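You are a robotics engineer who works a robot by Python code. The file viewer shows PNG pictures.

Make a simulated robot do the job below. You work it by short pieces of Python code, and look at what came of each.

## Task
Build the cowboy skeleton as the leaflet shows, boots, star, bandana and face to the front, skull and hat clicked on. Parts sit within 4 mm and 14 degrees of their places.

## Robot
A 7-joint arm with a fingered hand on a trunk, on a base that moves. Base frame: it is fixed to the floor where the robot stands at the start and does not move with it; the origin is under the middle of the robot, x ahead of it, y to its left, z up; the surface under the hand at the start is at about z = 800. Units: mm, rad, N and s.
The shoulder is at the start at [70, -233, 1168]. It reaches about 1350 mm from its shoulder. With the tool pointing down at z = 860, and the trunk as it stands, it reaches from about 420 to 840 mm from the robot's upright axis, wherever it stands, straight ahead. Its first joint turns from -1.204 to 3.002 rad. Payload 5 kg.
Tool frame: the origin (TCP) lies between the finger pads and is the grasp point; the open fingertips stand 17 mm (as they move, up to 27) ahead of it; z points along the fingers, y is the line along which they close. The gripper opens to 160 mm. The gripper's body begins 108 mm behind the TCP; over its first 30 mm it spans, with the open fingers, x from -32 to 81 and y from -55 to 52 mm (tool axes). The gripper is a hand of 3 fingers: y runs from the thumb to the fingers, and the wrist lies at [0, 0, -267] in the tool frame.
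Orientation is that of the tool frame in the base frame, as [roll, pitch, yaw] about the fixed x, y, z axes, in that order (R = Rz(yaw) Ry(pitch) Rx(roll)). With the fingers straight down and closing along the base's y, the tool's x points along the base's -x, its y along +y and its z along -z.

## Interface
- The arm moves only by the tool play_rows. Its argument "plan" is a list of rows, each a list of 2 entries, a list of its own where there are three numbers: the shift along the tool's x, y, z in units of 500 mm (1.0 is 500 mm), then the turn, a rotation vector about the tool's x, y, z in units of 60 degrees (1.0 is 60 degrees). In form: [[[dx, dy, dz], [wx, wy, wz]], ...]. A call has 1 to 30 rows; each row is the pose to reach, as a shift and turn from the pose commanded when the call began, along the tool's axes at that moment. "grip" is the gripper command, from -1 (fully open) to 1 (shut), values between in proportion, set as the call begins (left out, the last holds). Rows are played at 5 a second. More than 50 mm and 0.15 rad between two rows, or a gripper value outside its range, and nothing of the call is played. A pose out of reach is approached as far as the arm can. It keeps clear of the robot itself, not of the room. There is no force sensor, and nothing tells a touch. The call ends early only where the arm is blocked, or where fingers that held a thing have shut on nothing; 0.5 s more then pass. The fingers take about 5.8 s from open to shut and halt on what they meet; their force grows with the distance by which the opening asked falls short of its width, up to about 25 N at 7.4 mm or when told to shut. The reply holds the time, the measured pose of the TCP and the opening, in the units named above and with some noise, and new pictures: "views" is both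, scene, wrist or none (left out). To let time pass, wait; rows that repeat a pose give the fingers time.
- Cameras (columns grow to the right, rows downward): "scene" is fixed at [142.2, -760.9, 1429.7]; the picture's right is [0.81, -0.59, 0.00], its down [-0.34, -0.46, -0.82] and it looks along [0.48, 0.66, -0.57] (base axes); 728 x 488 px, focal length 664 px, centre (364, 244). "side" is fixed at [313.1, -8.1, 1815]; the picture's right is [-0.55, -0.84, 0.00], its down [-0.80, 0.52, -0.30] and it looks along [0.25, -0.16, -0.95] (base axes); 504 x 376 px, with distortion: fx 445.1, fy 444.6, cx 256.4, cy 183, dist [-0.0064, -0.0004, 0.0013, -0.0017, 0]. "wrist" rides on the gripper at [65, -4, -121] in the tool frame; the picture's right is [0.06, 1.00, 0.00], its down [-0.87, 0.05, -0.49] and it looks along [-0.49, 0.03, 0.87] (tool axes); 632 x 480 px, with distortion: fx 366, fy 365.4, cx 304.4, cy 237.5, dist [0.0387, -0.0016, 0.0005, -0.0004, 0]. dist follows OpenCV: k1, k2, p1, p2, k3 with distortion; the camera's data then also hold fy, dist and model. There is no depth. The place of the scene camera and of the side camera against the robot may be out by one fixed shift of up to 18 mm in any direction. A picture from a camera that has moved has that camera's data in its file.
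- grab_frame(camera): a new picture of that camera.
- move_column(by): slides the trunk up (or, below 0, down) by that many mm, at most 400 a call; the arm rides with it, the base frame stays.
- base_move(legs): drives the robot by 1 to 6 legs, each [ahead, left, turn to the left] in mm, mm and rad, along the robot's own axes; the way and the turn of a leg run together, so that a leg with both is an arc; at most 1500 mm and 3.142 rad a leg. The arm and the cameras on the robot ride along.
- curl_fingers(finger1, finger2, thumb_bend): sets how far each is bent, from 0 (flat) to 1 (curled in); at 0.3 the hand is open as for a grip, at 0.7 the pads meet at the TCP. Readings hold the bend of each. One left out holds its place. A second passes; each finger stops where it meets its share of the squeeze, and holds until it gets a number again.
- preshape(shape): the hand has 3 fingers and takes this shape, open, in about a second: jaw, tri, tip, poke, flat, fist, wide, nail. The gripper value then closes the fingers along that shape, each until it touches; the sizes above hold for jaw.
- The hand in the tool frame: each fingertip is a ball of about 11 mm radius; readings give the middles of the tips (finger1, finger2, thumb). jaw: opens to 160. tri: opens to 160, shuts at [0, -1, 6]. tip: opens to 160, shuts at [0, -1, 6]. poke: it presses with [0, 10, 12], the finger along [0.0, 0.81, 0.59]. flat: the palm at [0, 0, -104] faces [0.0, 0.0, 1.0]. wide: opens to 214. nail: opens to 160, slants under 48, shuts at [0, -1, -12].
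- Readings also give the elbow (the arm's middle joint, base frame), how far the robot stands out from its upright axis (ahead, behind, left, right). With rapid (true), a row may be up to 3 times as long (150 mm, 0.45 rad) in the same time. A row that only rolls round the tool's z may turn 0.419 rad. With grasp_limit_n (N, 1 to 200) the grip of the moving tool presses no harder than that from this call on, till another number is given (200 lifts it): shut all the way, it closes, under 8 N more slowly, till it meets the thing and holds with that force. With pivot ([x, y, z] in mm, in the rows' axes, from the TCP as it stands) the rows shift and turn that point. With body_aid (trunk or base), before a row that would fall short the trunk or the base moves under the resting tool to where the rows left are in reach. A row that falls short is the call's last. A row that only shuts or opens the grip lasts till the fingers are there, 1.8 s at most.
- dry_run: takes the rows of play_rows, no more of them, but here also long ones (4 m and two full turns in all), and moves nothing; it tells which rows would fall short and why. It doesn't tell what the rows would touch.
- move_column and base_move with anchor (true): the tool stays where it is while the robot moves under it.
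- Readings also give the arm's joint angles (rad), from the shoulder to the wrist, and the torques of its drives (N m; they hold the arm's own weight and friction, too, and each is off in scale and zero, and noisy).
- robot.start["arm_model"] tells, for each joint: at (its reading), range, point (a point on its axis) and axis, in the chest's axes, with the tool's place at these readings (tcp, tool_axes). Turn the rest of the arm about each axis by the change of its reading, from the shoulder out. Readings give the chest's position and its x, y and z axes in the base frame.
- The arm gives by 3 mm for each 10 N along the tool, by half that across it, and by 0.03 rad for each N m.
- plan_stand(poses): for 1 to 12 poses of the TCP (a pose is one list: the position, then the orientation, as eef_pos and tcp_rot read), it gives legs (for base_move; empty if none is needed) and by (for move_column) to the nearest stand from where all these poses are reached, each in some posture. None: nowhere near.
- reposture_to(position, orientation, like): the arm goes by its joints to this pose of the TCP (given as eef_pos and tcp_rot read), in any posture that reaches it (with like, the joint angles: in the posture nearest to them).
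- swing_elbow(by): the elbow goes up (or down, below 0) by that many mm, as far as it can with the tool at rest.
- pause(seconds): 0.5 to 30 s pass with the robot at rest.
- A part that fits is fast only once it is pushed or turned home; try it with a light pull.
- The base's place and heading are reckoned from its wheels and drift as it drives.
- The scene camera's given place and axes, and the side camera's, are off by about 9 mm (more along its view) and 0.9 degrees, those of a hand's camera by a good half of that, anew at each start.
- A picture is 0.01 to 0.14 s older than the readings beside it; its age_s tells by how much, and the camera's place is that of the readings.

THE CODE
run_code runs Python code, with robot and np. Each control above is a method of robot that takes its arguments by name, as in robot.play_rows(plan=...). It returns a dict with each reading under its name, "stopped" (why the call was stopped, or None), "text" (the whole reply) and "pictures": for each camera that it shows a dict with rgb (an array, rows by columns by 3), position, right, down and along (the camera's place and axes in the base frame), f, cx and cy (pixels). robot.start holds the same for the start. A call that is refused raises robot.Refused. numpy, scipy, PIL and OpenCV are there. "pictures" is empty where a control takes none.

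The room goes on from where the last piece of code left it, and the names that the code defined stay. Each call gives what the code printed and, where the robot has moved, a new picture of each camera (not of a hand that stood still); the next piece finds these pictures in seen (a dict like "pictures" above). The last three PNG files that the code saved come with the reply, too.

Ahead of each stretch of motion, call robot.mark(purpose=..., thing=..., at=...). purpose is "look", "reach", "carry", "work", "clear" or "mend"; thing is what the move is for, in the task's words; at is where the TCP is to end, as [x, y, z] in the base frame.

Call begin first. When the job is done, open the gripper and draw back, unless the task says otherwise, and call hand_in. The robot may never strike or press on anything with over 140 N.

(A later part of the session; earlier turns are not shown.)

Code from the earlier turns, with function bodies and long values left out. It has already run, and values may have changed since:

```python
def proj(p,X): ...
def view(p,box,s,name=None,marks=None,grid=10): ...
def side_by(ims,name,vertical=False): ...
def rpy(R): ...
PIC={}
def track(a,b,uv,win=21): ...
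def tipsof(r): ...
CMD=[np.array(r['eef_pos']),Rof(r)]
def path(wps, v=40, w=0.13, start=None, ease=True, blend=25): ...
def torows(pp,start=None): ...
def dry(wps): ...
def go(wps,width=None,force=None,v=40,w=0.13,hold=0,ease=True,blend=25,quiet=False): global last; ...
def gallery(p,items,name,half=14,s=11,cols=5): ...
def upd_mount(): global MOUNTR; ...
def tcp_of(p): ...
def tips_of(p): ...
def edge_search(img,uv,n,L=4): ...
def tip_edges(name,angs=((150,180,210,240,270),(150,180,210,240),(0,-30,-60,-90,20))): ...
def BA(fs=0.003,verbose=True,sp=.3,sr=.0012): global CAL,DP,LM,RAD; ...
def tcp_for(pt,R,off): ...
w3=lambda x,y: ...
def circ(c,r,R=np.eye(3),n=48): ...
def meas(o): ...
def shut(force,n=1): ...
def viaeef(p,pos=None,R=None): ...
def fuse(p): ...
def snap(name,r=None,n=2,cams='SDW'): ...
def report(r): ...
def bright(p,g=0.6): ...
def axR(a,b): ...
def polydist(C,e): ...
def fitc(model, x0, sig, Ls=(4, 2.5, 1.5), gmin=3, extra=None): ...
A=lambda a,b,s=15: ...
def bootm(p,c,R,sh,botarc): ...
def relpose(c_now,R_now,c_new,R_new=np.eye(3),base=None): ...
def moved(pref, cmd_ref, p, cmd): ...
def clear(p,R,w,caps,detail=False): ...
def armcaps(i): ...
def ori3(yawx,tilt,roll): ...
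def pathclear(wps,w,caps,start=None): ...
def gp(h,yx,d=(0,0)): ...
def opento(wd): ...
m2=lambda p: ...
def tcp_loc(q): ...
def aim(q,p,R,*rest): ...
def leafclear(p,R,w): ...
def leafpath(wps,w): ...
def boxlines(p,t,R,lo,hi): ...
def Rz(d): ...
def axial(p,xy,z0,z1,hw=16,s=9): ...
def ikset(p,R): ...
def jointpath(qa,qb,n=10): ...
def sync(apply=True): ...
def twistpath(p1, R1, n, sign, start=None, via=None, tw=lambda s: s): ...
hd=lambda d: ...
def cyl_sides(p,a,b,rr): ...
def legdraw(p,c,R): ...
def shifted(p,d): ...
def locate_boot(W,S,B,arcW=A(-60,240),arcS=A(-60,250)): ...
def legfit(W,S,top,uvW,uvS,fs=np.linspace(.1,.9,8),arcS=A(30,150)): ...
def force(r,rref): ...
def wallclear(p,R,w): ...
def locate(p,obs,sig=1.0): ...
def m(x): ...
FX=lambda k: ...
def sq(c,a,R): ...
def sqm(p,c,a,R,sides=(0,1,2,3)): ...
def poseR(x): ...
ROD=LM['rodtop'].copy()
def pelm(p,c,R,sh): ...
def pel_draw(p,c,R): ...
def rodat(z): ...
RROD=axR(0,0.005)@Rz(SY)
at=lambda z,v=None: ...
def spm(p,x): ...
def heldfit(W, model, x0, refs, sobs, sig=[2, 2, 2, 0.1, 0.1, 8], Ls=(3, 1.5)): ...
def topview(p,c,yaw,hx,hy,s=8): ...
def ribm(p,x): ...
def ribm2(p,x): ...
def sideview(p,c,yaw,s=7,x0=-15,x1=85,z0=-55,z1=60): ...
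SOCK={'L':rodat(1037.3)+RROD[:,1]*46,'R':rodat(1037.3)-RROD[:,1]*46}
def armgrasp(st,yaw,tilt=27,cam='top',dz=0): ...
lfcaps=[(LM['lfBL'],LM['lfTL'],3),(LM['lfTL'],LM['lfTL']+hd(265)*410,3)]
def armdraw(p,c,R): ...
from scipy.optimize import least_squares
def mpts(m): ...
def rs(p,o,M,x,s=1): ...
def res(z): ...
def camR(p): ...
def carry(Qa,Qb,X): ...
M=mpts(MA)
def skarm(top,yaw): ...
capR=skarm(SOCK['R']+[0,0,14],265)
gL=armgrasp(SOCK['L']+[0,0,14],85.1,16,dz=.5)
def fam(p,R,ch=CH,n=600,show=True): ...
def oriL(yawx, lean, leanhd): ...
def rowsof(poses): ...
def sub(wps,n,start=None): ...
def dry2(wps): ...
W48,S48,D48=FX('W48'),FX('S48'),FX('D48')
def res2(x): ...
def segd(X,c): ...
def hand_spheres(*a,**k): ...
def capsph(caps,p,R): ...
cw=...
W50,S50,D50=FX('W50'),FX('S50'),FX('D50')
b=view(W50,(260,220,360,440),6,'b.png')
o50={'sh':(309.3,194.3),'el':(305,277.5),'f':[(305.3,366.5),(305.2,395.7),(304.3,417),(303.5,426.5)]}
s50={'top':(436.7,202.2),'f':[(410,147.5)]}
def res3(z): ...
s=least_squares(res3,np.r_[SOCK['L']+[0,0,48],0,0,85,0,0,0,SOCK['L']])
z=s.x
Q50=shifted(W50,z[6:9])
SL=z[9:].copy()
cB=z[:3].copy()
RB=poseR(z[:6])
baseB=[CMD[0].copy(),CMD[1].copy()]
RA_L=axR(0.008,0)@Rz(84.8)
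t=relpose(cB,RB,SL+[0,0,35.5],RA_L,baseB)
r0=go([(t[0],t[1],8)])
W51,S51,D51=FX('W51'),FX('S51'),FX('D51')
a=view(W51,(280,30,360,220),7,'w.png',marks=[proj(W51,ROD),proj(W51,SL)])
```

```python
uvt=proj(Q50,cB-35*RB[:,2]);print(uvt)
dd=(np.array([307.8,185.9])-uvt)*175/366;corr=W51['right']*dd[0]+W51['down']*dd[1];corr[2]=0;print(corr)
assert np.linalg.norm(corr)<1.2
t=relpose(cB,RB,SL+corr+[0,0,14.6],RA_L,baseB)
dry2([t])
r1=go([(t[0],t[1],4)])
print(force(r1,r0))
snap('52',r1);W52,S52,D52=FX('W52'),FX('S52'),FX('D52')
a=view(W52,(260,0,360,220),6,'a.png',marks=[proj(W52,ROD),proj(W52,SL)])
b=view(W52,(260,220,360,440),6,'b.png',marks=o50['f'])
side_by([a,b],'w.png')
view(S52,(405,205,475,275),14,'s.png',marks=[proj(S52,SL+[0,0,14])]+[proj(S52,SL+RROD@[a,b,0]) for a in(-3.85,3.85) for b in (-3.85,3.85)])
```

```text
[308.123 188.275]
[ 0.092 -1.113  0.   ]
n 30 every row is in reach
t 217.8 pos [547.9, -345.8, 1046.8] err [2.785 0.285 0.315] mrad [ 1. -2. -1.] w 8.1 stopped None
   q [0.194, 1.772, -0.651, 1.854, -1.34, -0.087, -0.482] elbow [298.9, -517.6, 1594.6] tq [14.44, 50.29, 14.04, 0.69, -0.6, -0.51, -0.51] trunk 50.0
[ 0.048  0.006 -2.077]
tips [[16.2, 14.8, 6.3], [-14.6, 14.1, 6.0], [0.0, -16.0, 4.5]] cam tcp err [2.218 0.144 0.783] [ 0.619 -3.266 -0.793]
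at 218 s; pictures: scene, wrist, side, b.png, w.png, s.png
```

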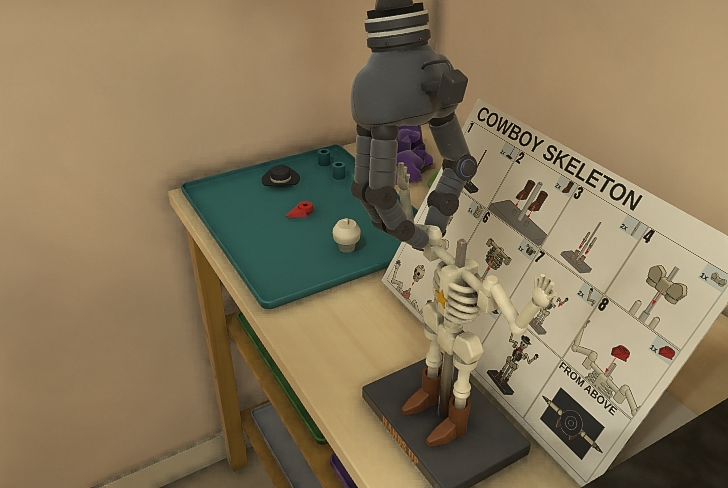

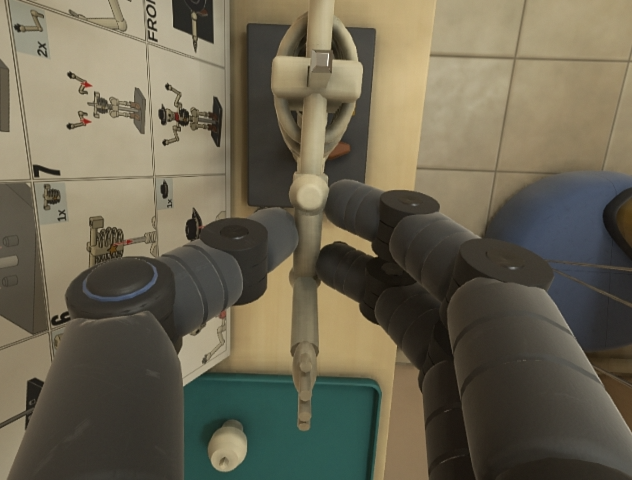

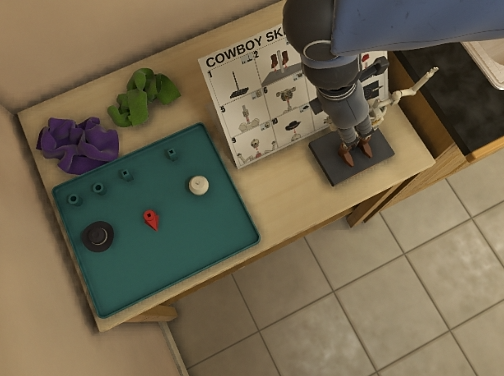

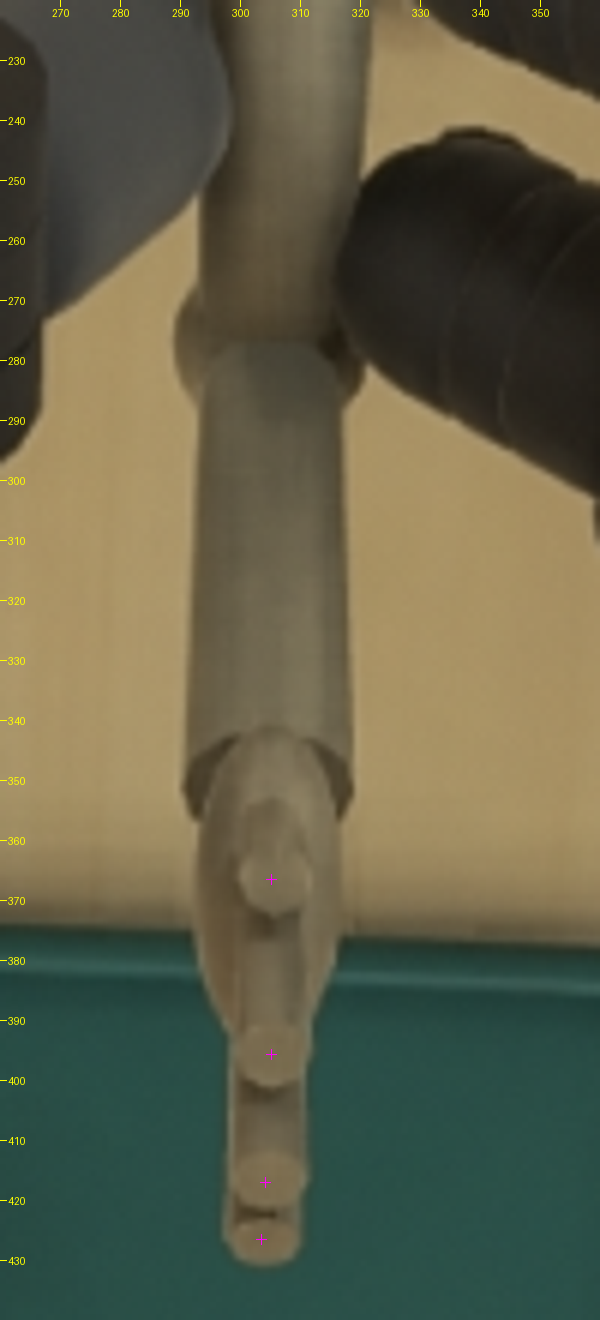

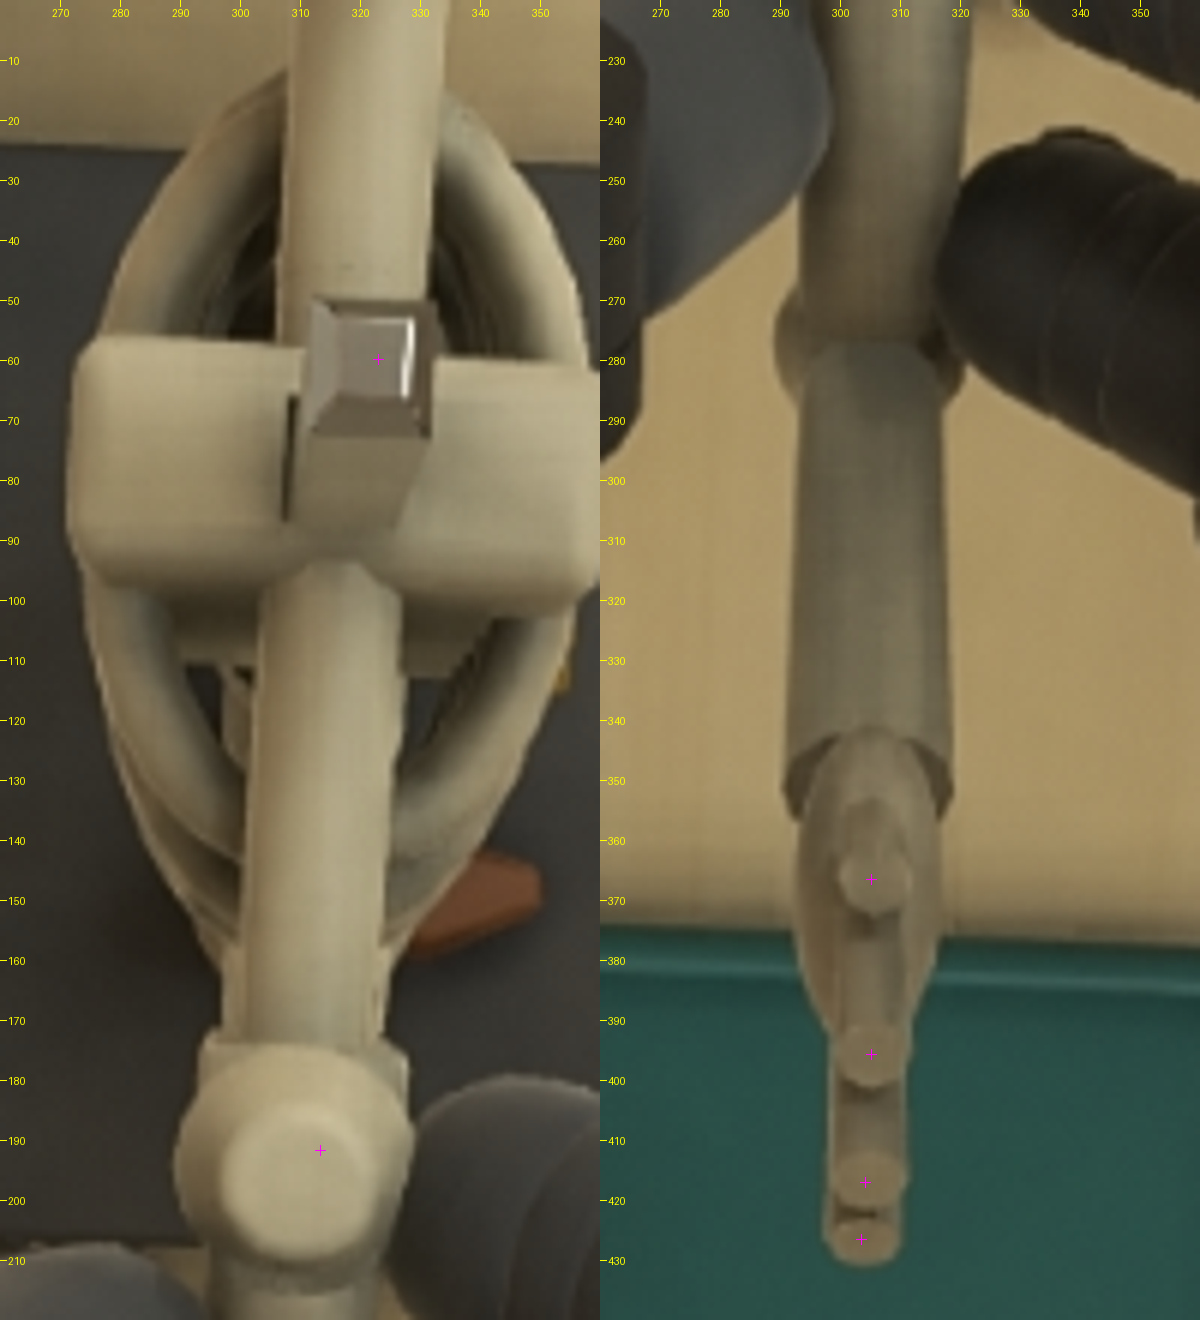

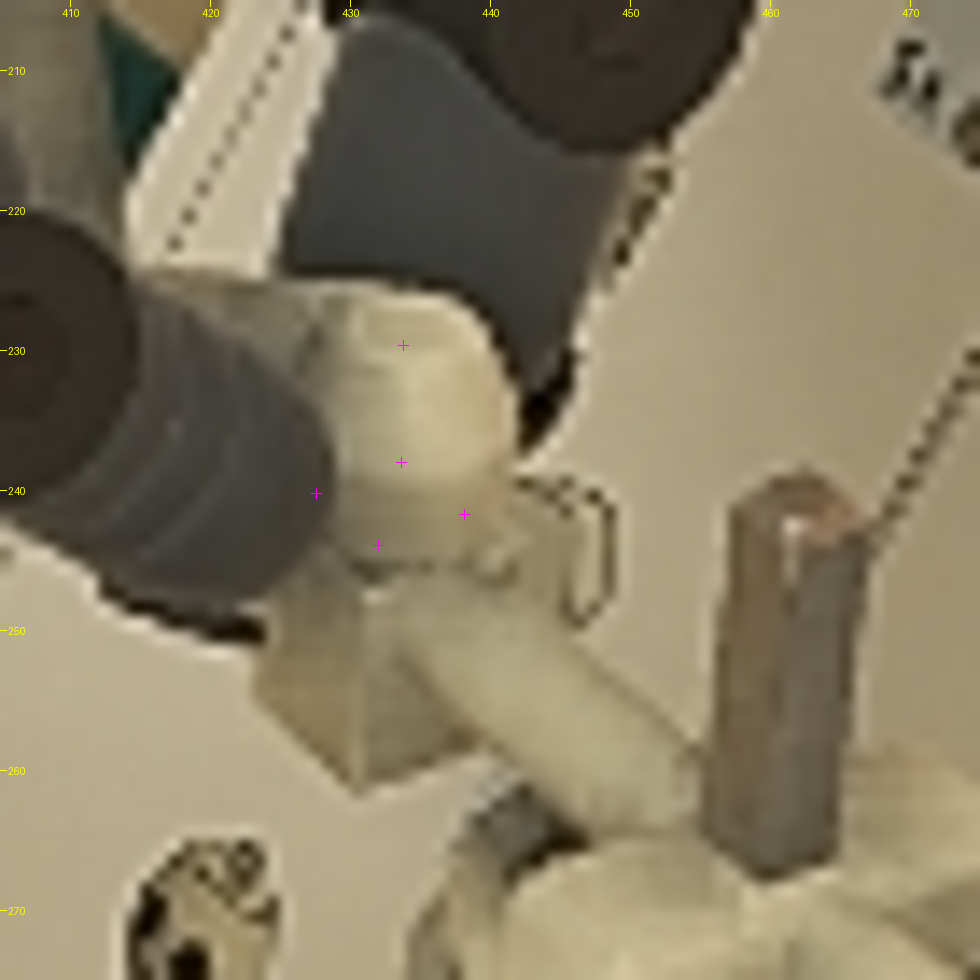

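```python
from PIL import Image, ImageDraw
def sightings(X,rad,keys=None,maxd=450):
    out=[]
    for k in sorted([k for k in PIC if k[0]=='W'],key=lambda s:int(s[1:])):
        try:p=FX(k)
        except Exception as e: continue
        d=(X-p['position'])@p['along']
        if d<50 or d>maxd: continue
        u=proj(p,X);m=rad*366/d
        if m*.7<u[0]<632-m*.7 and m*.7<u[1]<480-m*.7: out.append((k,p,u,m,d))
    return out
def sheet(X,rad,name,maxd=450,size=330,cols=5,keys=None):
    ims=[]
    for k,p,u,m,d in sightings(X,rad,maxd=maxd):
        if keys and k not in keys: continue
        im=Image.fromarray(p['rgb'].astype(np.uint8)).crop((int(u[0]-m),int(u[1]-m),int(u[0]+m),int(u[1]+m))).resize((size,size),Image.LANCZOS)
        v=X-p['position'];ImageDraw.Draw(im).text((3,3),f"{k} d{d:.0f} az{np.degrees(np.arctan2(v[1],v[0])):.0f} el{np.degrees(np.arctan2(-v[2],np.hypot(*v[:2]))):.0f}",fill=(255,255,0));ims.append(im)
    n=len(ims);S=Image.new('RGB',(size*cols,size*((n+cols-1)//cols)))
    for i,im in enumerate(ims): S.paste(im,((i%cols)*size,(i//cols)*size))
    S.save(name);return n
print(sheet(np.array([645,77,810.]),36,'w.png'))
view(S48,(570,320,660,430),10,'s.png')
view(S48,(275,190,325,230),20,'d.png')
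```

```text
13
at 218 s; pictures: w.png, s.png, d.png
```

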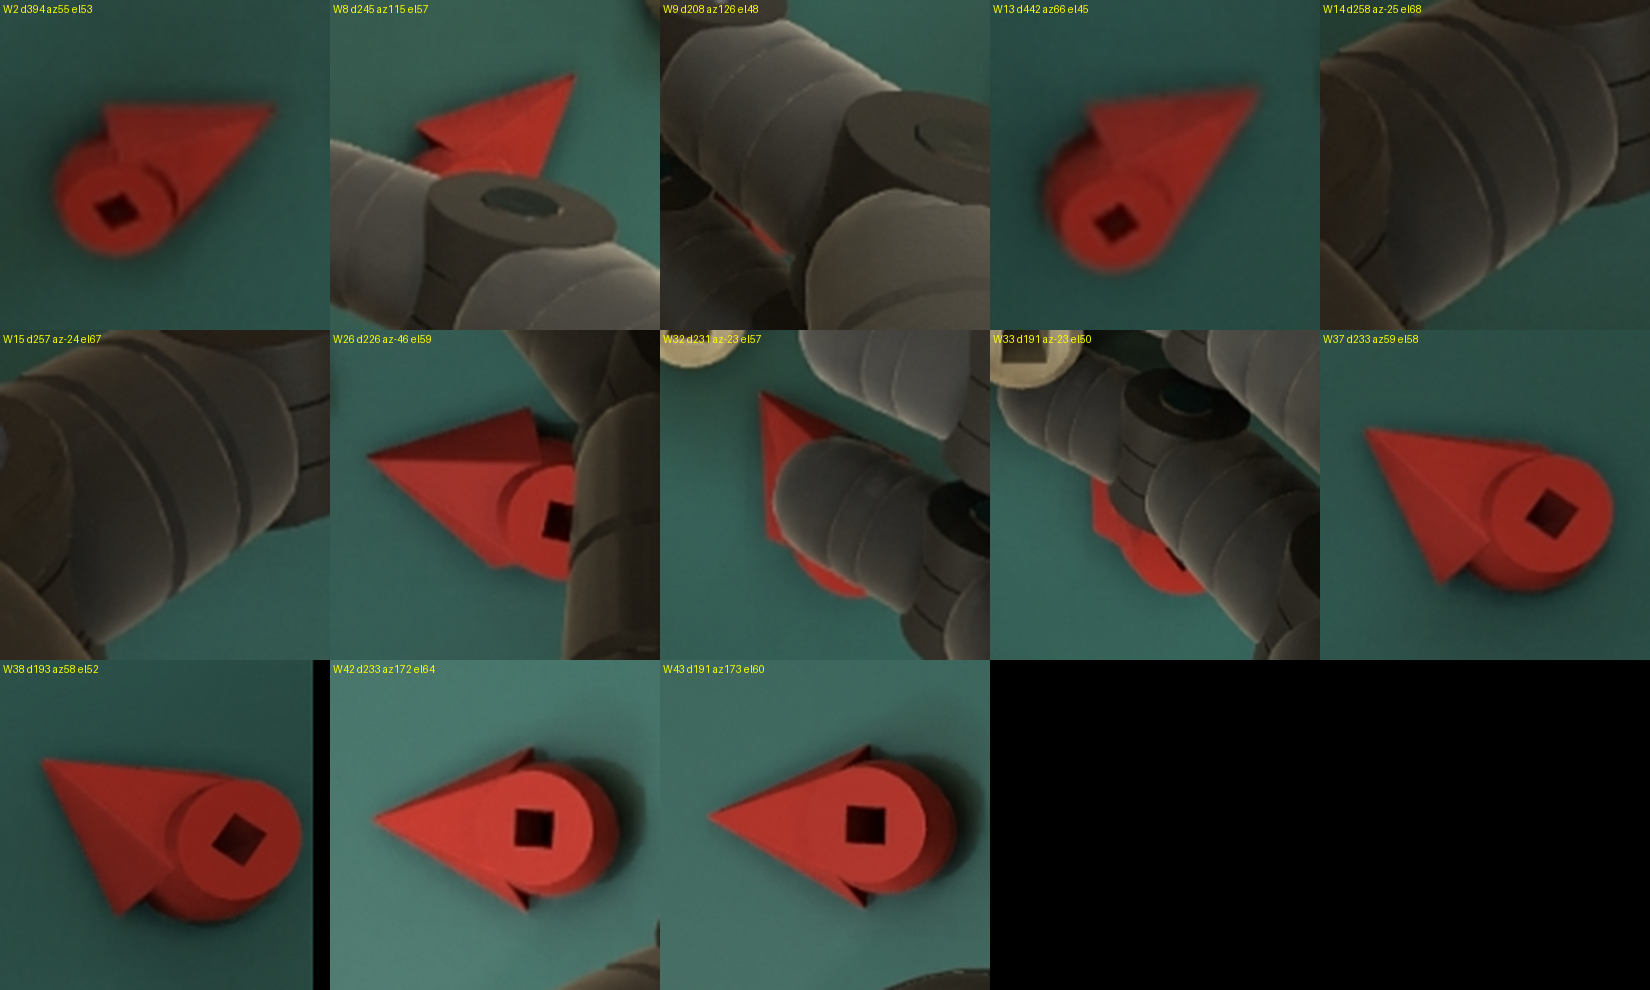

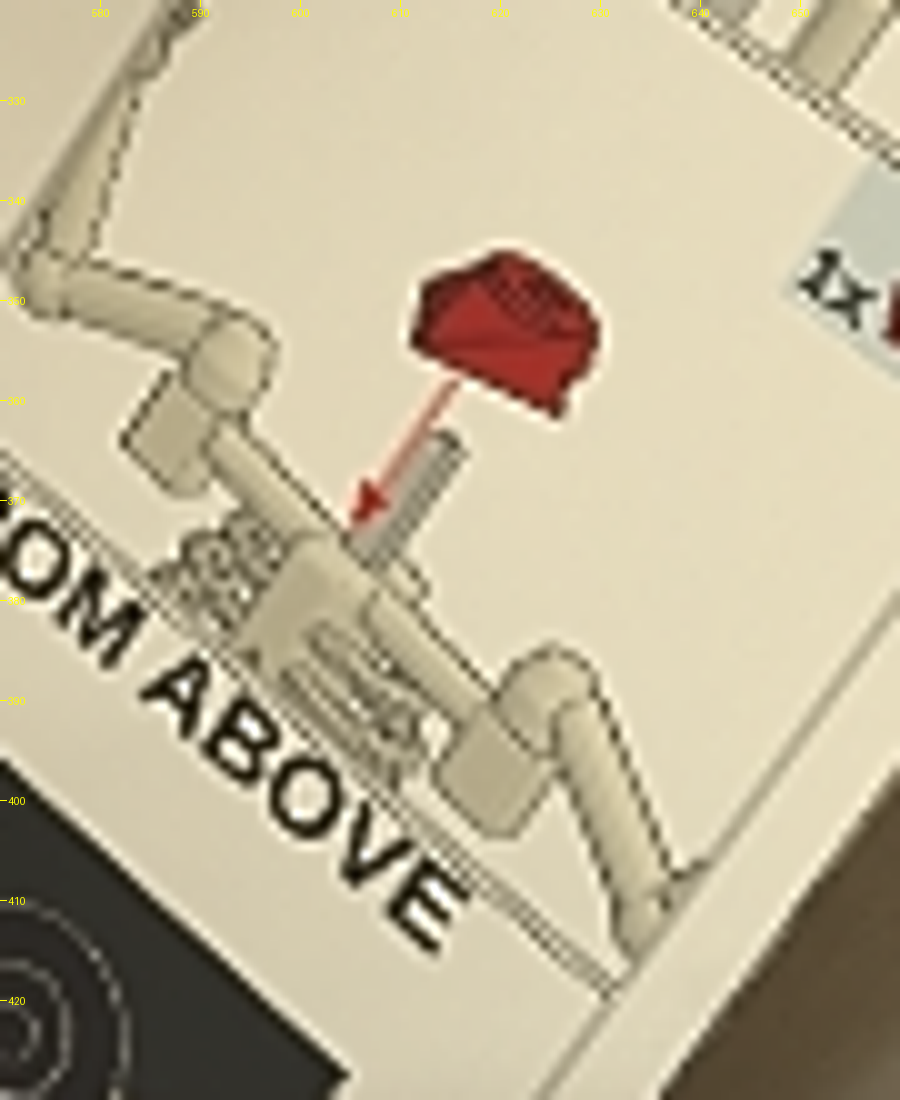

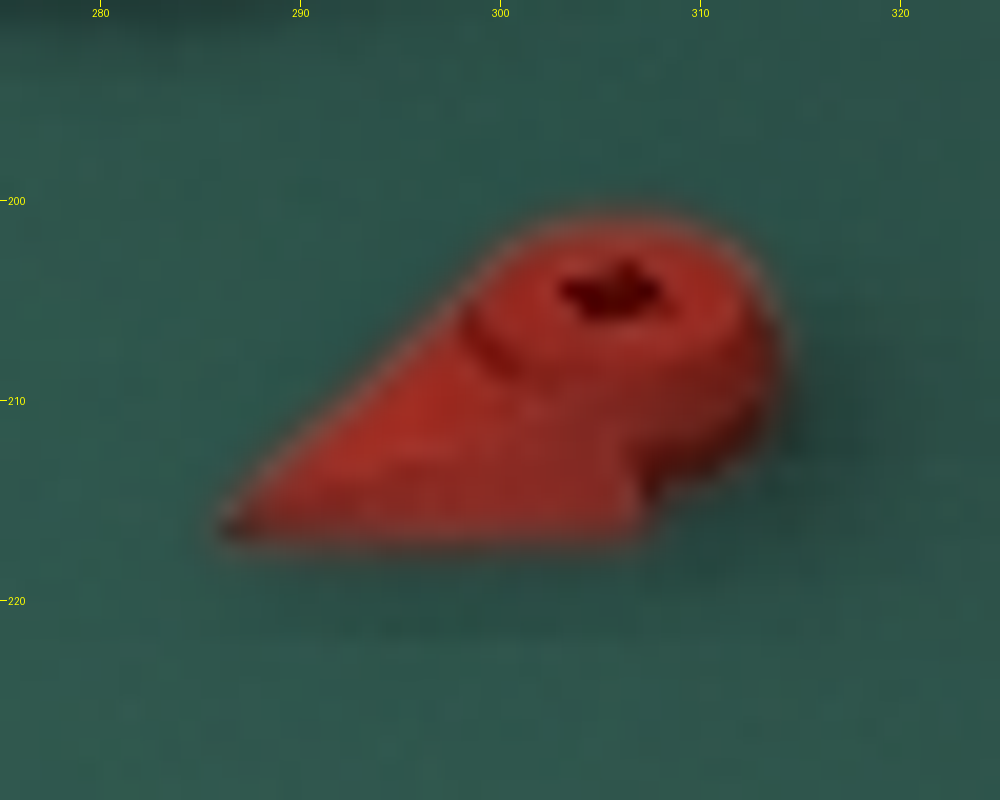

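```python
B0=np.array([657.5,76.3,803.5]);
def bandpts(b,R,m):
    H,rt,rm,zm,xt,xc,yc,zc,xu,yu,zu=m
    f=lambda *v:b+R@np.array(v,float)
    return dict(hole=f(0,0,H),tip=f(xt,0,zc),cl=f(xc,yc,zc),cr=f(xc,-yc,zc),ul=f(xu,yu,zu),ur=f(xu,-yu,zu))
mb=[13,13,14.5,6.5,39.5,7,17,1,7,9,11]
ims=[]
for k in ['W38','W43','W26','W8']:
    p=FX(k);u=proj(p,np.array([645,77,810.]));h=58
    P_=bandpts(B0,Rz(175.5),mb)
    ims.append(view(bright(p,.7) if False else p,(int(u[0]-h),int(u[1]-h),int(u[0]+h+12),int(u[1]+h)),6,'a.png',marks=[proj(p,v) for v in P_.values()]+[proj(p,v) for v in circ(P_['hole'],13,n=12)]))
a=side_by(ims[:2],'w.png');b=side_by(ims[2:],'s.png')
```

```text
at 218 s; pictures: a.png, w.png, s.png
```

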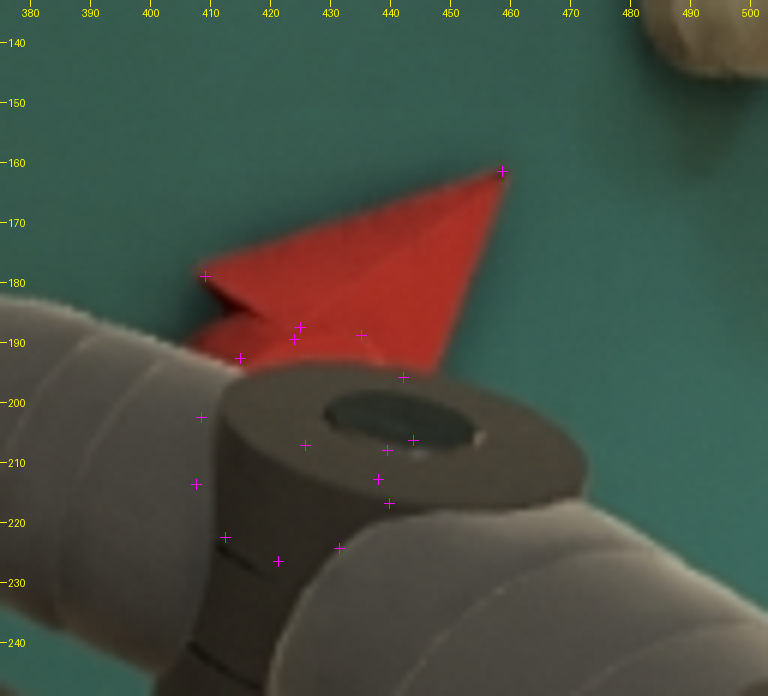

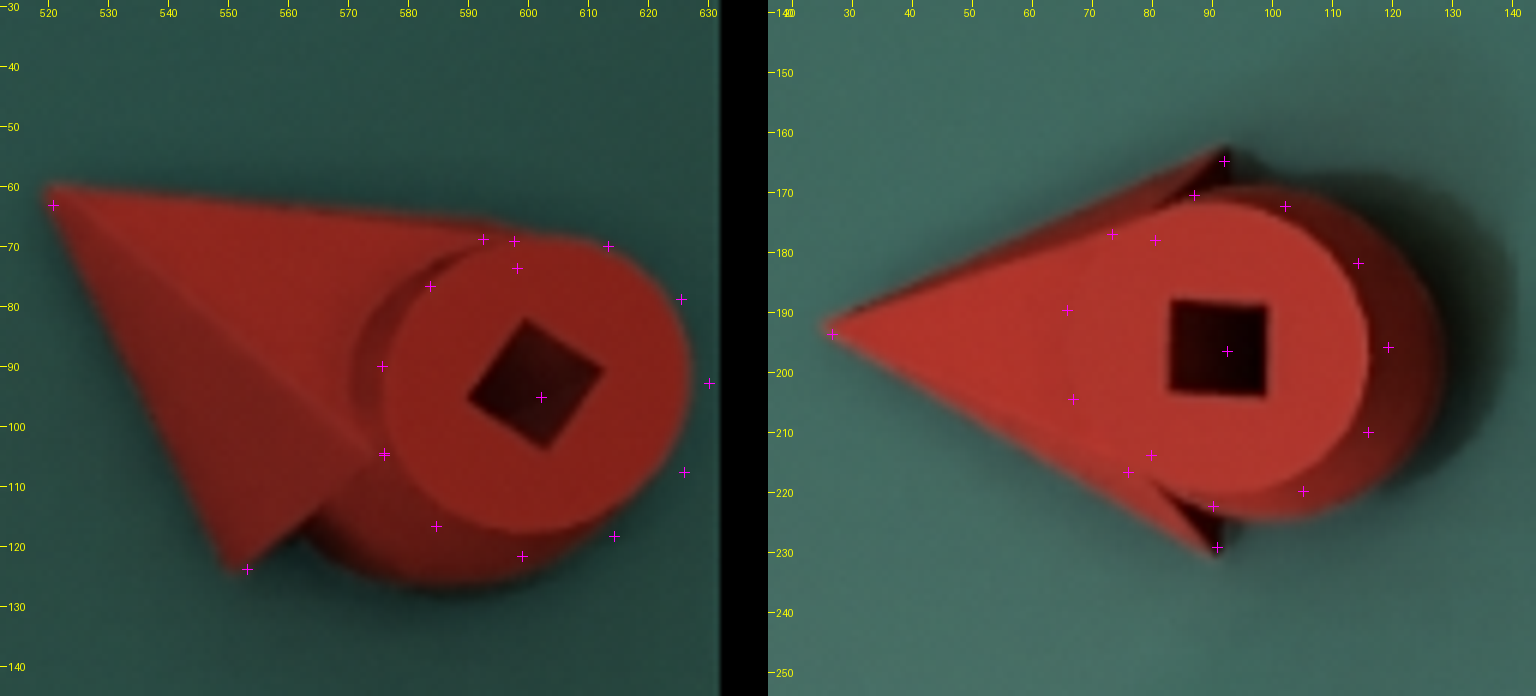

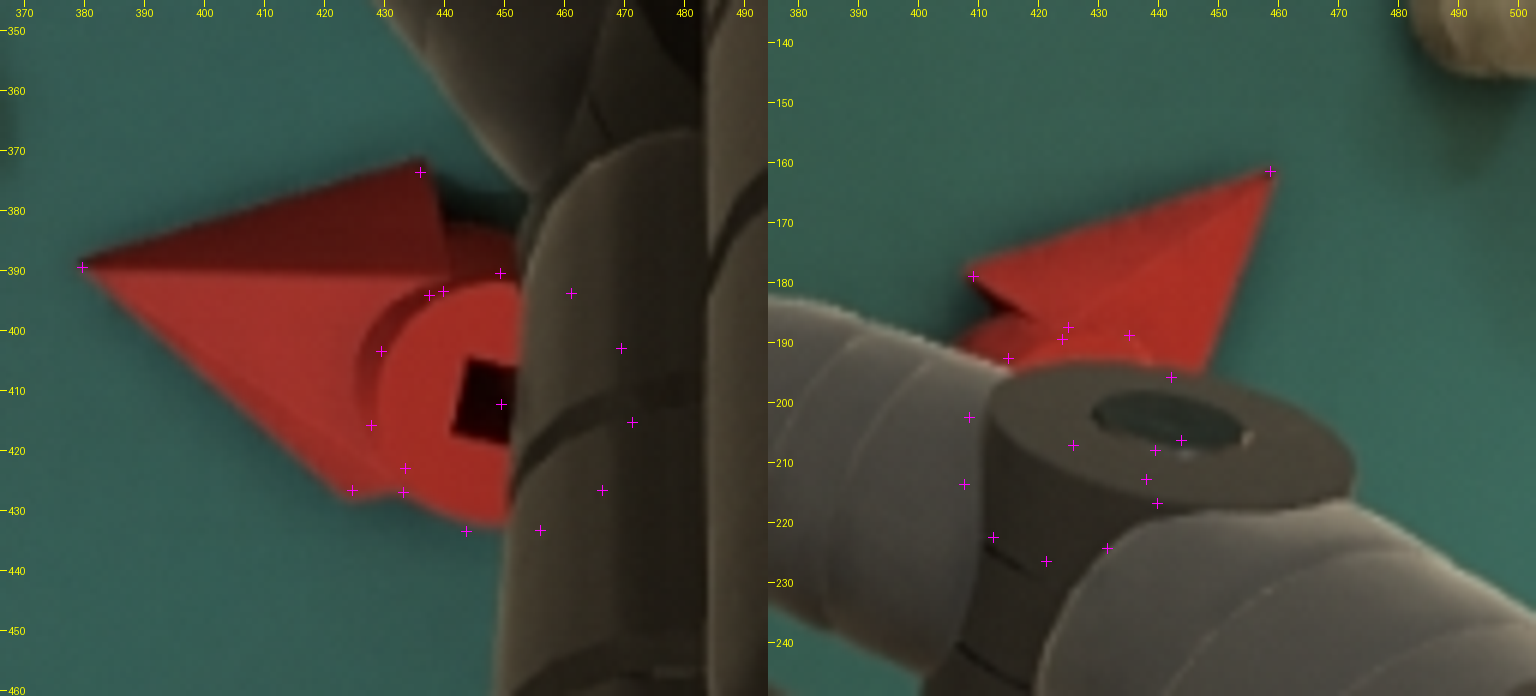

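```python
EXTRA=[]
ob={'W38':dict(hole=(601.3,93),tip=(519.3,59.8),cl=(549.8,125),ul=(574,105)),
    'W43':dict(hole=(91.05,196),tip=(24.7,192.3),cr=(92.7,162),cl=(90.7,231.2)),
    'W26':dict(tip=(378.8,388.7),cr=(436.3,371),cl=(424,428.7),ur=(440.5,391)),
    'W8':dict(tip=(459.5,161.3),cr=(407.3,177))}
for k in ob:
    p=FX(k);P_=bandpts(B0,Rz(175.5),mb);print(k,{n:np.round(proj(p,P_[n])) for n in P_})
cams={k:FX(k) for k in ob}
def resb(z):
    P_=bandpts(z[:3],Rz(z[3]),z[4:15]);r=list((z[4:15]-mb)/[2,1,1,1,3,3,3,1,3,3,3])+[(z[2]-803.5)/.7]
    for i,k in enumerate(ob):
        d=z[15+3*i:18+3*i];q=shifted(cams[k],d);r+=list(d/1.)
        for n,uv in ob[k].items(): r+=list((proj(q,P_[n])-uv)/.5)
    for n,uv in dict(hole=(305.5,204.6),tip=(285.8,216.5),cl=(307.8,216.6)).items(): r+=list((proj(S48,P_[n])-uv)/.5)
    return r
s=least_squares(resb,np.r_[B0,175.5,mb,np.zeros(12)],loss='soft_l1');print(s.x[:15],np.round(s.fun,1))
for ro in (-3,0,3):
    R=ori3(155.5,0,ro);print(ro,[(R@v)[2] for v in ([15,20,7],[-15,20,7],[0,-21,4.8])])
```

```text
W38 {'hole': array([602.,  95.]), 'tip': array([521.,  63.]), 'cl': array([553., 124.]), 'cr': array([593.,  69.]), 'ul': array([576., 105.]), 'ur': array([598.,  74.])}
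W43 {'hole': array([ 93., 197.]), 'tip': array([ 27., 194.]), 'cl': array([ 91., 229.]), 'cr': array([ 92., 165.]), 'ul': array([ 80., 214.]), 'ur': array([ 81., 178.])}
W26 {'hole': array([450., 412.]), 'tip': array([380., 390.]), 'cl': array([425., 427.]), 'cr': array([436., 374.]), 'ul': array([434., 423.]), 'ur': array([440., 394.])}
W8 {'hole': array([426., 207.]), 'tip': array([459., 162.]), 'cl': array([409., 179.]), 'cr': array([438., 213.]), 'ul': array([424., 190.]), 'ur': array([440., 208.])}
[657.237  75.996 803.456 174.728  13.244  13.     14.5     6.5    39.833   6.44   18.41    0.78    6.714  10.659  11.597] [ 0.1  0.   0.   0.   0.1 -0.2  0.5 -0.2 -0.1  0.6  0.2 -0.1  1.1 -0.5 -0.5 -0.1  0.1 -0.3  0.9  1.2 -0.8 -0.3  0.   0.2 -0.5 -0.3 -0.1  0.2  0.7 -0.1  0.
 -0.4 -0.6  0.3  0.2 -0.2  0.3 -0.6 -0.7  1.1  0.7 -0.4 -0.3  0.2  0.4  0.1  0.4  0.5 -1.8 -1.5 60.5 74.   0.2 -0.3 -1.3  0.6 -0.8 -0.2]
-3 [np.float64(-5.94368761842314), np.float64(-5.94368761842314), np.float64(-5.892476847923775)]
0 [np.float64(-7.0), np.float64(-7.0), np.float64(-4.8)]
3 [np.float64(-8.037125868140894), np.float64(-8.037125868140894), np.float64(-3.6943666857201336)]
at 218 s; pictures: none, as the robot has not moved
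```

```python
B0=s.x[:3].copy();mb=s.x[4:15].copy();mb[1]=12.1;mb[3]=4.5;BH=s.x[3]
def bandgrasp(b,h,zc=14):
    R=ori3(h-10,0,-3);return (b+[0,0,zc]-R@np.array([0,2.6,5.9]),R)
gb=bandgrasp(B0,BH);gbp=bandgrasp(rodat(1037.3),175.1);print(gb[0],gbp[0])
capL=skarm(SL+[0,0,14],85)
p0,R0=CMD[0]-[0,0,1.3],CMD[1].copy()
wps=[(p0+[0,10,80],R0,22),(np.array([575,-225,1125.]),oriL(240,6,110)),(np.array([640,20,960.]),ori3(175,0,-2)),(gb[0]+[0,0,38],gb[1],25)]
print(pathclear(wps,40,capL,start=[p0,R0]),pathclear(wps,40,lfcaps))
dry2(wps+[gb,(gb[0]+[0,0,40],gb[1]),(np.array([600,-150,1080.]),gb[1]),(gbp[0]+[0,0,70],gbp[1]),gbp])
for w_ in (19,26,30):
    for dz in (0,2,4): print(w_,dz,clear(gbp[0]+[0,0,dz],gbp[1],w_,capL+capR,detail=True))
```

```text
[656.471  73.193 823.212] [ 539.253 -413.909 1057.056]
(17.2, 1, array([-15.   ,  30.443,   5.996,  10.7  ]), array([ 545.115, -343.379, 1066.837])) (122.9, 0, array([  0.   , -31.839,   4.143,  12.1  ]), array([ 614.221,  -77.169, 1025.44 ]))
n 3 would fall short: row 11, 12, 13, 14, 15, 16, 17, 18, 19 (row 11: joint 1 at its end (1 is at the shoulder); short by 17.0 mm and 0.017 rad; another posture of the arm reaches the last pose; with body_aid the robot looks for a place from which the rows are in reach)
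19 0 (3.7, 5, array([  0.   , -23.726,  -1.066,  12.2  ]))
19 2 (4.8, 5, array([  0.   , -23.726,  -1.066,  12.2  ]))
19 4 (5.6, 5, array([  0.   , -21.065,   4.189,  12.1  ]))
26 0 (0.9, 5, array([  0.   , -24.657,   4.174,  12.1  ]))
26 2 (1.7, 5, array([  0.   , -24.657,   4.174,  12.1  ]))
26 4 (2.6, 5, array([  0.   , -24.657,   4.174,  12.1  ]))
30 0 (-0.9, 5, array([  0.   , -26.709,   4.165,  12.1  ]))
30 2 (-0.0, 5, array([  0.   , -26.709,   4.165,  12.1  ]))
30 4 (0.9, 5, array([  0.   , -26.709,   4.165,  12.1  ]))
at 218 s; pictures: scene, wrist, side
```

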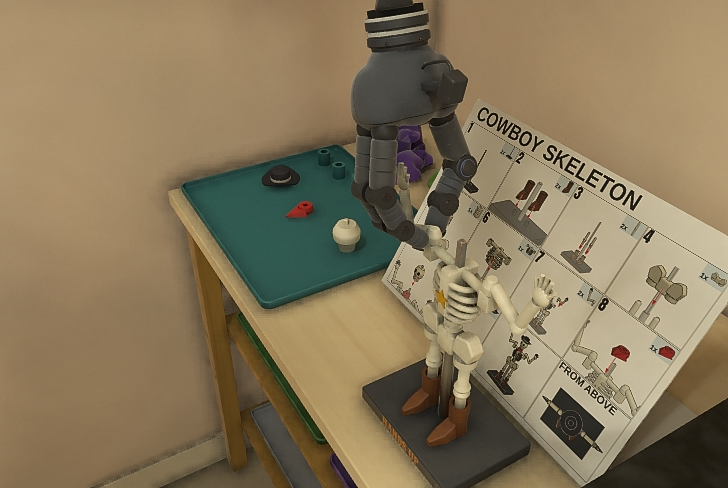

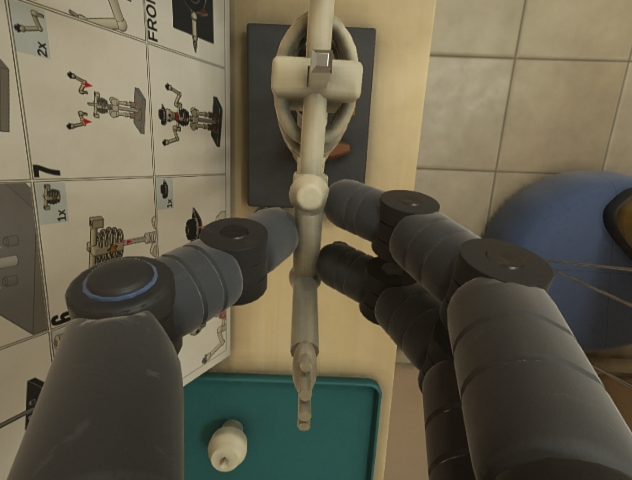

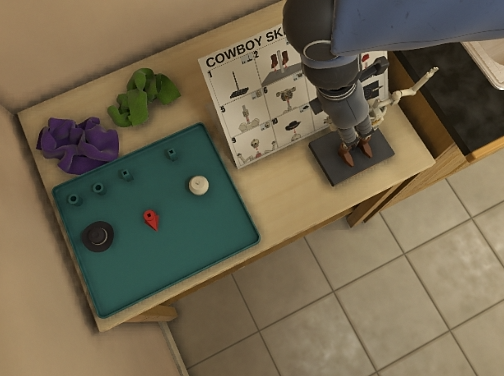

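```python
tail=[(gb[0]+[0,0,38],gb[1],25),gb]
cands={
'a':[(p0+[0,10,80],R0,22),(np.array([570,-235,1120.]),oriL(225,8,200)),(np.array([615,-90,1040.]),oriL(185,10,250)),(np.array([648,50,930.]),oriL(168,4,250))],
'b':[(p0+[0,0,60],R0,22),(np.array([560,-290,1130.]),oriL(240,6,200)),(np.array([610,-120,1050.]),oriL(190,14,240)),(np.array([648,50,930.]),oriL(168,4,250))],
'c':[(p0+[0,10,80],R0,22),(np.array([590,-235,1110.]),oriL(225,12,230)),(np.array([640,-90,1000.]),oriL(185,16,240)),(np.array([650,50,900.]),oriL(168,4,250))],
}
for k,c in cands.items():
    print(k,pathclear(c,40,capL,start=[p0,R0])[0],pathclear(c,40,lfcaps)[0]);dry2(c+tail)
fam(*gb);
```

```text
a 17.2 125.6
n 5 every row is in reach
b 10.5 119.4
n 5 every row is in reach
c 12.3 87.8
n 5 every row is in reach
   [ 1.04  0.62 -2.55  0.05  1.45  1.71 -2.98] 0.78 [ 416.  -80. 1252.]
   [ 1.49  0.96 -2.22  1.36 -0.81  0.1   1.47] 0.0 [ 467. -220. 1453.]
   [ 1.35  1.01 -1.96  1.34 -0.94  0.02  1.38] 0.0 [ 458. -244. 1417.]
   [ 1.24  1.02 -1.77  1.33 -1.01 -0.04  1.33] 0.0 [ 450. -258. 1391.]
   [ 1.16  0.5  -1.39  0.05 -1.45  0.06  0.54] 0.36 [ 426.    2. 1310.]
   [ 0.89  1.   -1.17  1.28 -1.23 -0.25  1.17] 0.0 [ 419. -280. 1306.]
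   [ 0.81  0.98 -1.02  1.27 -1.29 -0.31  1.13] 0.0 [ 410. -281. 1283.]
   [ 0.69  0.93 -0.78  1.25 -1.38 -0.43  1.08] 0.0 [ 392. -277. 1245.]
   [ 0.63  0.89 -0.63  1.23 -1.44 -0.52  1.04] 0.0 [ 379. -271. 1219.]
   [-1.13  2.55 -0.45  1.32  0.98  0.81 -2.98] 1.34 [ 448.  -69. 1665.]
   [-1.13  2.55 -0.3   1.22  0.71  1.04 -2.98] 1.33 [ 449.  -81. 1667.]
   [-1.13  2.55 -0.09  1.67 -0.08  0.17  1.98] 0.34 [ 447.  -64. 1666.]
   [ 0.4   0.36  0.06  1.28  1.26 -1.93 -1.99] 0.0 [ 226. -110. 1033.]
   [-1.13  2.3   0.22  1.55 -0.51  0.32  1.7 ] 0.4 [ 449.  -74. 1663.]
   [ 0.35  0.2   0.38  1.41  0.39 -1.81 -1.37] 0.0 [ 164.  -70. 1000.]
   [ 0.38  0.13  0.57  1.42 -0.21 -1.8  -0.93] 0.0 [152. -39. 999.]
   [ 0.55  0.08  0.91  1.28 -1.25 -1.92 -0.18] 0.0 [ 192.   30. 1038.]
   [ 0.82  0.46  1.09  2.49 -1.45  1.99  2.98] 3.51 [ 289.   -9. 1099.]
   [ 0.96 -0.11  1.26  1.18  1.45 -0.66 -2.98] 0.11 [ 238.  208. 1188.]
   [ 1.24 -0.09  1.76  1.27  1.28 -0.3   2.98] 0.0 [ 292.  243. 1312.]
   [ 1.33 -0.06  1.93  1.3   1.17 -0.18  2.91] 0.0 [ 312.  242. 1357.]
   [1.51 0.04 2.26 1.35 0.91 0.04 2.72] 0.0 [ 356.  215. 1446.]
   [1.61 0.13 2.45 1.38 0.73 0.14 2.59] 0.0 [ 384.  180. 1493.]
at 218 s; pictures: scene, wrist, side
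```

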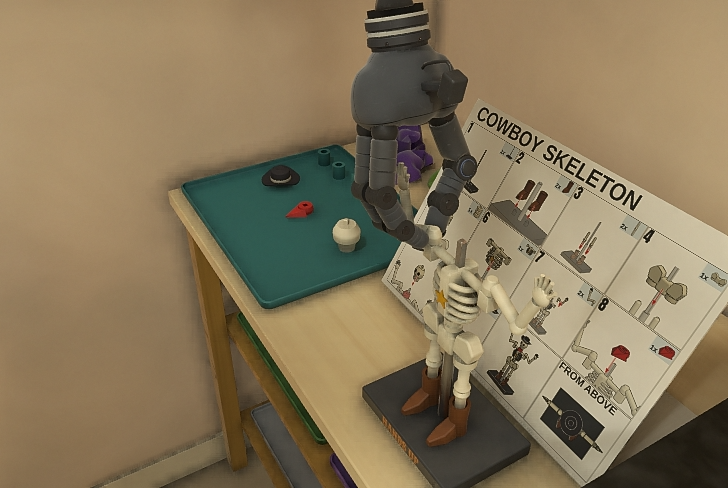

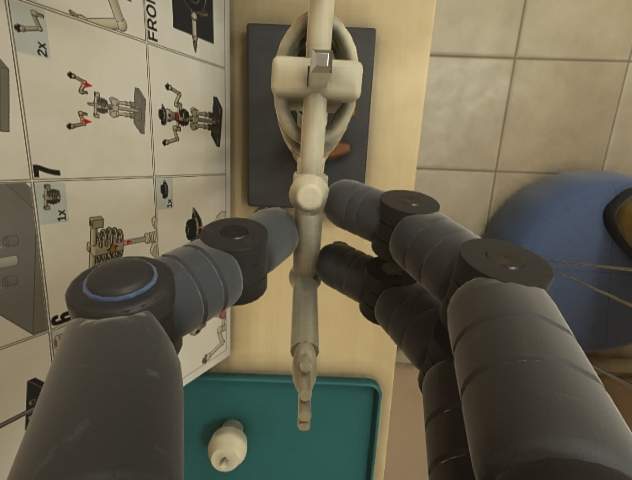

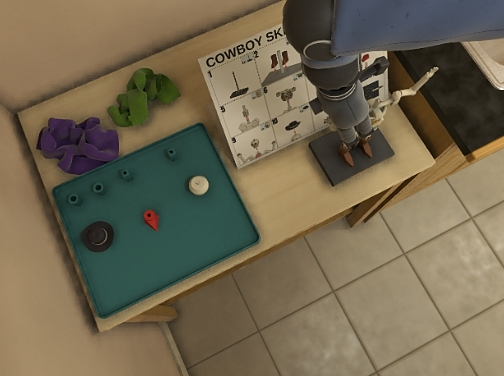

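```python
r=go([(p0,R0,3)])
robot.mark(purpose='clear',thing='left arm',at=[float(v) for v in p0+[0,10,80]])
opento(40)
r=go([(p0+[0,10,80],R0,22)])
snap('53',r)
c=[(np.array([575,-235,1122.]),oriL(225,11,215)),(np.array([620,-90,1030.]),oriL(185,13,245)),(np.array([649,50,920.]),oriL(168,4,250))]
dry2(c+tail)
txt=robot.dry_run(plan=rowsof(sub(c+tail,6)))['text']
if txt.startswith('every'):
    robot.mark(purpose='reach',thing='bandana',at=[float(v) for v in gb[0]])
    r=go(c+tail[:1])
snap('54',r);W54,S54,D54=FX('W54'),FX('S54'),FX('D54')
P_=bandpts(B0,Rz(BH),mb)
view(W54,(230,90,390,290),6,'w.png',marks=[proj(W54,v) for v in P_.values()])
view(S54,(380,150,590,350),6,'s.png')
```

```text
t 218.6 pos [546.3, -345.3, 1046.5] err [1.185 0.785 1.315] mrad [ 1. -2. -1.] w 8.1 stopped None
   q [0.157, 1.784, -0.627, 1.857, -1.326, -0.077, -0.478] elbow [299.3, -515.7, 1600.1] tq [13.88, 49.09, 13.57, 0.94, -0.94, -0.59, -0.5] trunk 50.0
t 220.0 pos [545.2, -345.7, 1046.8] err [0.085 0.385 1.615] mrad [ 1. -0. -2.] w 39.9 stopped None
   q [0.157, 1.784, -0.627, 1.857, -1.325, -0.077, -0.478] elbow [298.6, -516.7, 1597.6] tq [14.95, 49.39, 13.89, 0.33, -0.6, -0.5, -0.44] trunk 50.0
t 222.2 pos [546.5, -335.8, 1125.8] err [1.385 0.285 0.615] mrad [ 1. -0. -2.] w 39.7 stopped None
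   q [0.0, 1.974, -0.513, 1.92, -1.234, 0.082, -0.431] elbow [291.8, -483.7, 1704.3] tq [15.2, 47.81, 12.91, -1.33, -0.65, -0.57, -0.51] trunk 50.0
tips [[15.4, 31.3, 6.3], [-14.6, 30.9, 7.0], [0.0, -32.4, 5.7]] cam tcp err [0.852 0.644 0.082] [ 0.629  0.161 -0.722]
n 6 every row is in reach
t 227.5 pos [656.6, 71.7, 861.8] err [ 0.129 -1.493  0.588] mrad [-1.  4.  3.] w 39.8 stopped None
   q [0.89, 1.042, -1.096, 1.356, -1.318, -0.272, 1.208] elbow [416.9, -293.4, 1317.2] tq [39.55, 24.85, 16.21, 6.24, 0.45, -0.22, -0.52] trunk 50.0
tips [[15.4, 31.3, 6.3], [-14.6, 30.9, 7.0], [0.0, -32.4, 5.7]] cam tcp err [ 0.683 -2.853  0.19 ] [0.641 2.33  0.29 ]
at 228 s; pictures: scene, wrist, side, w.png, s.png
```

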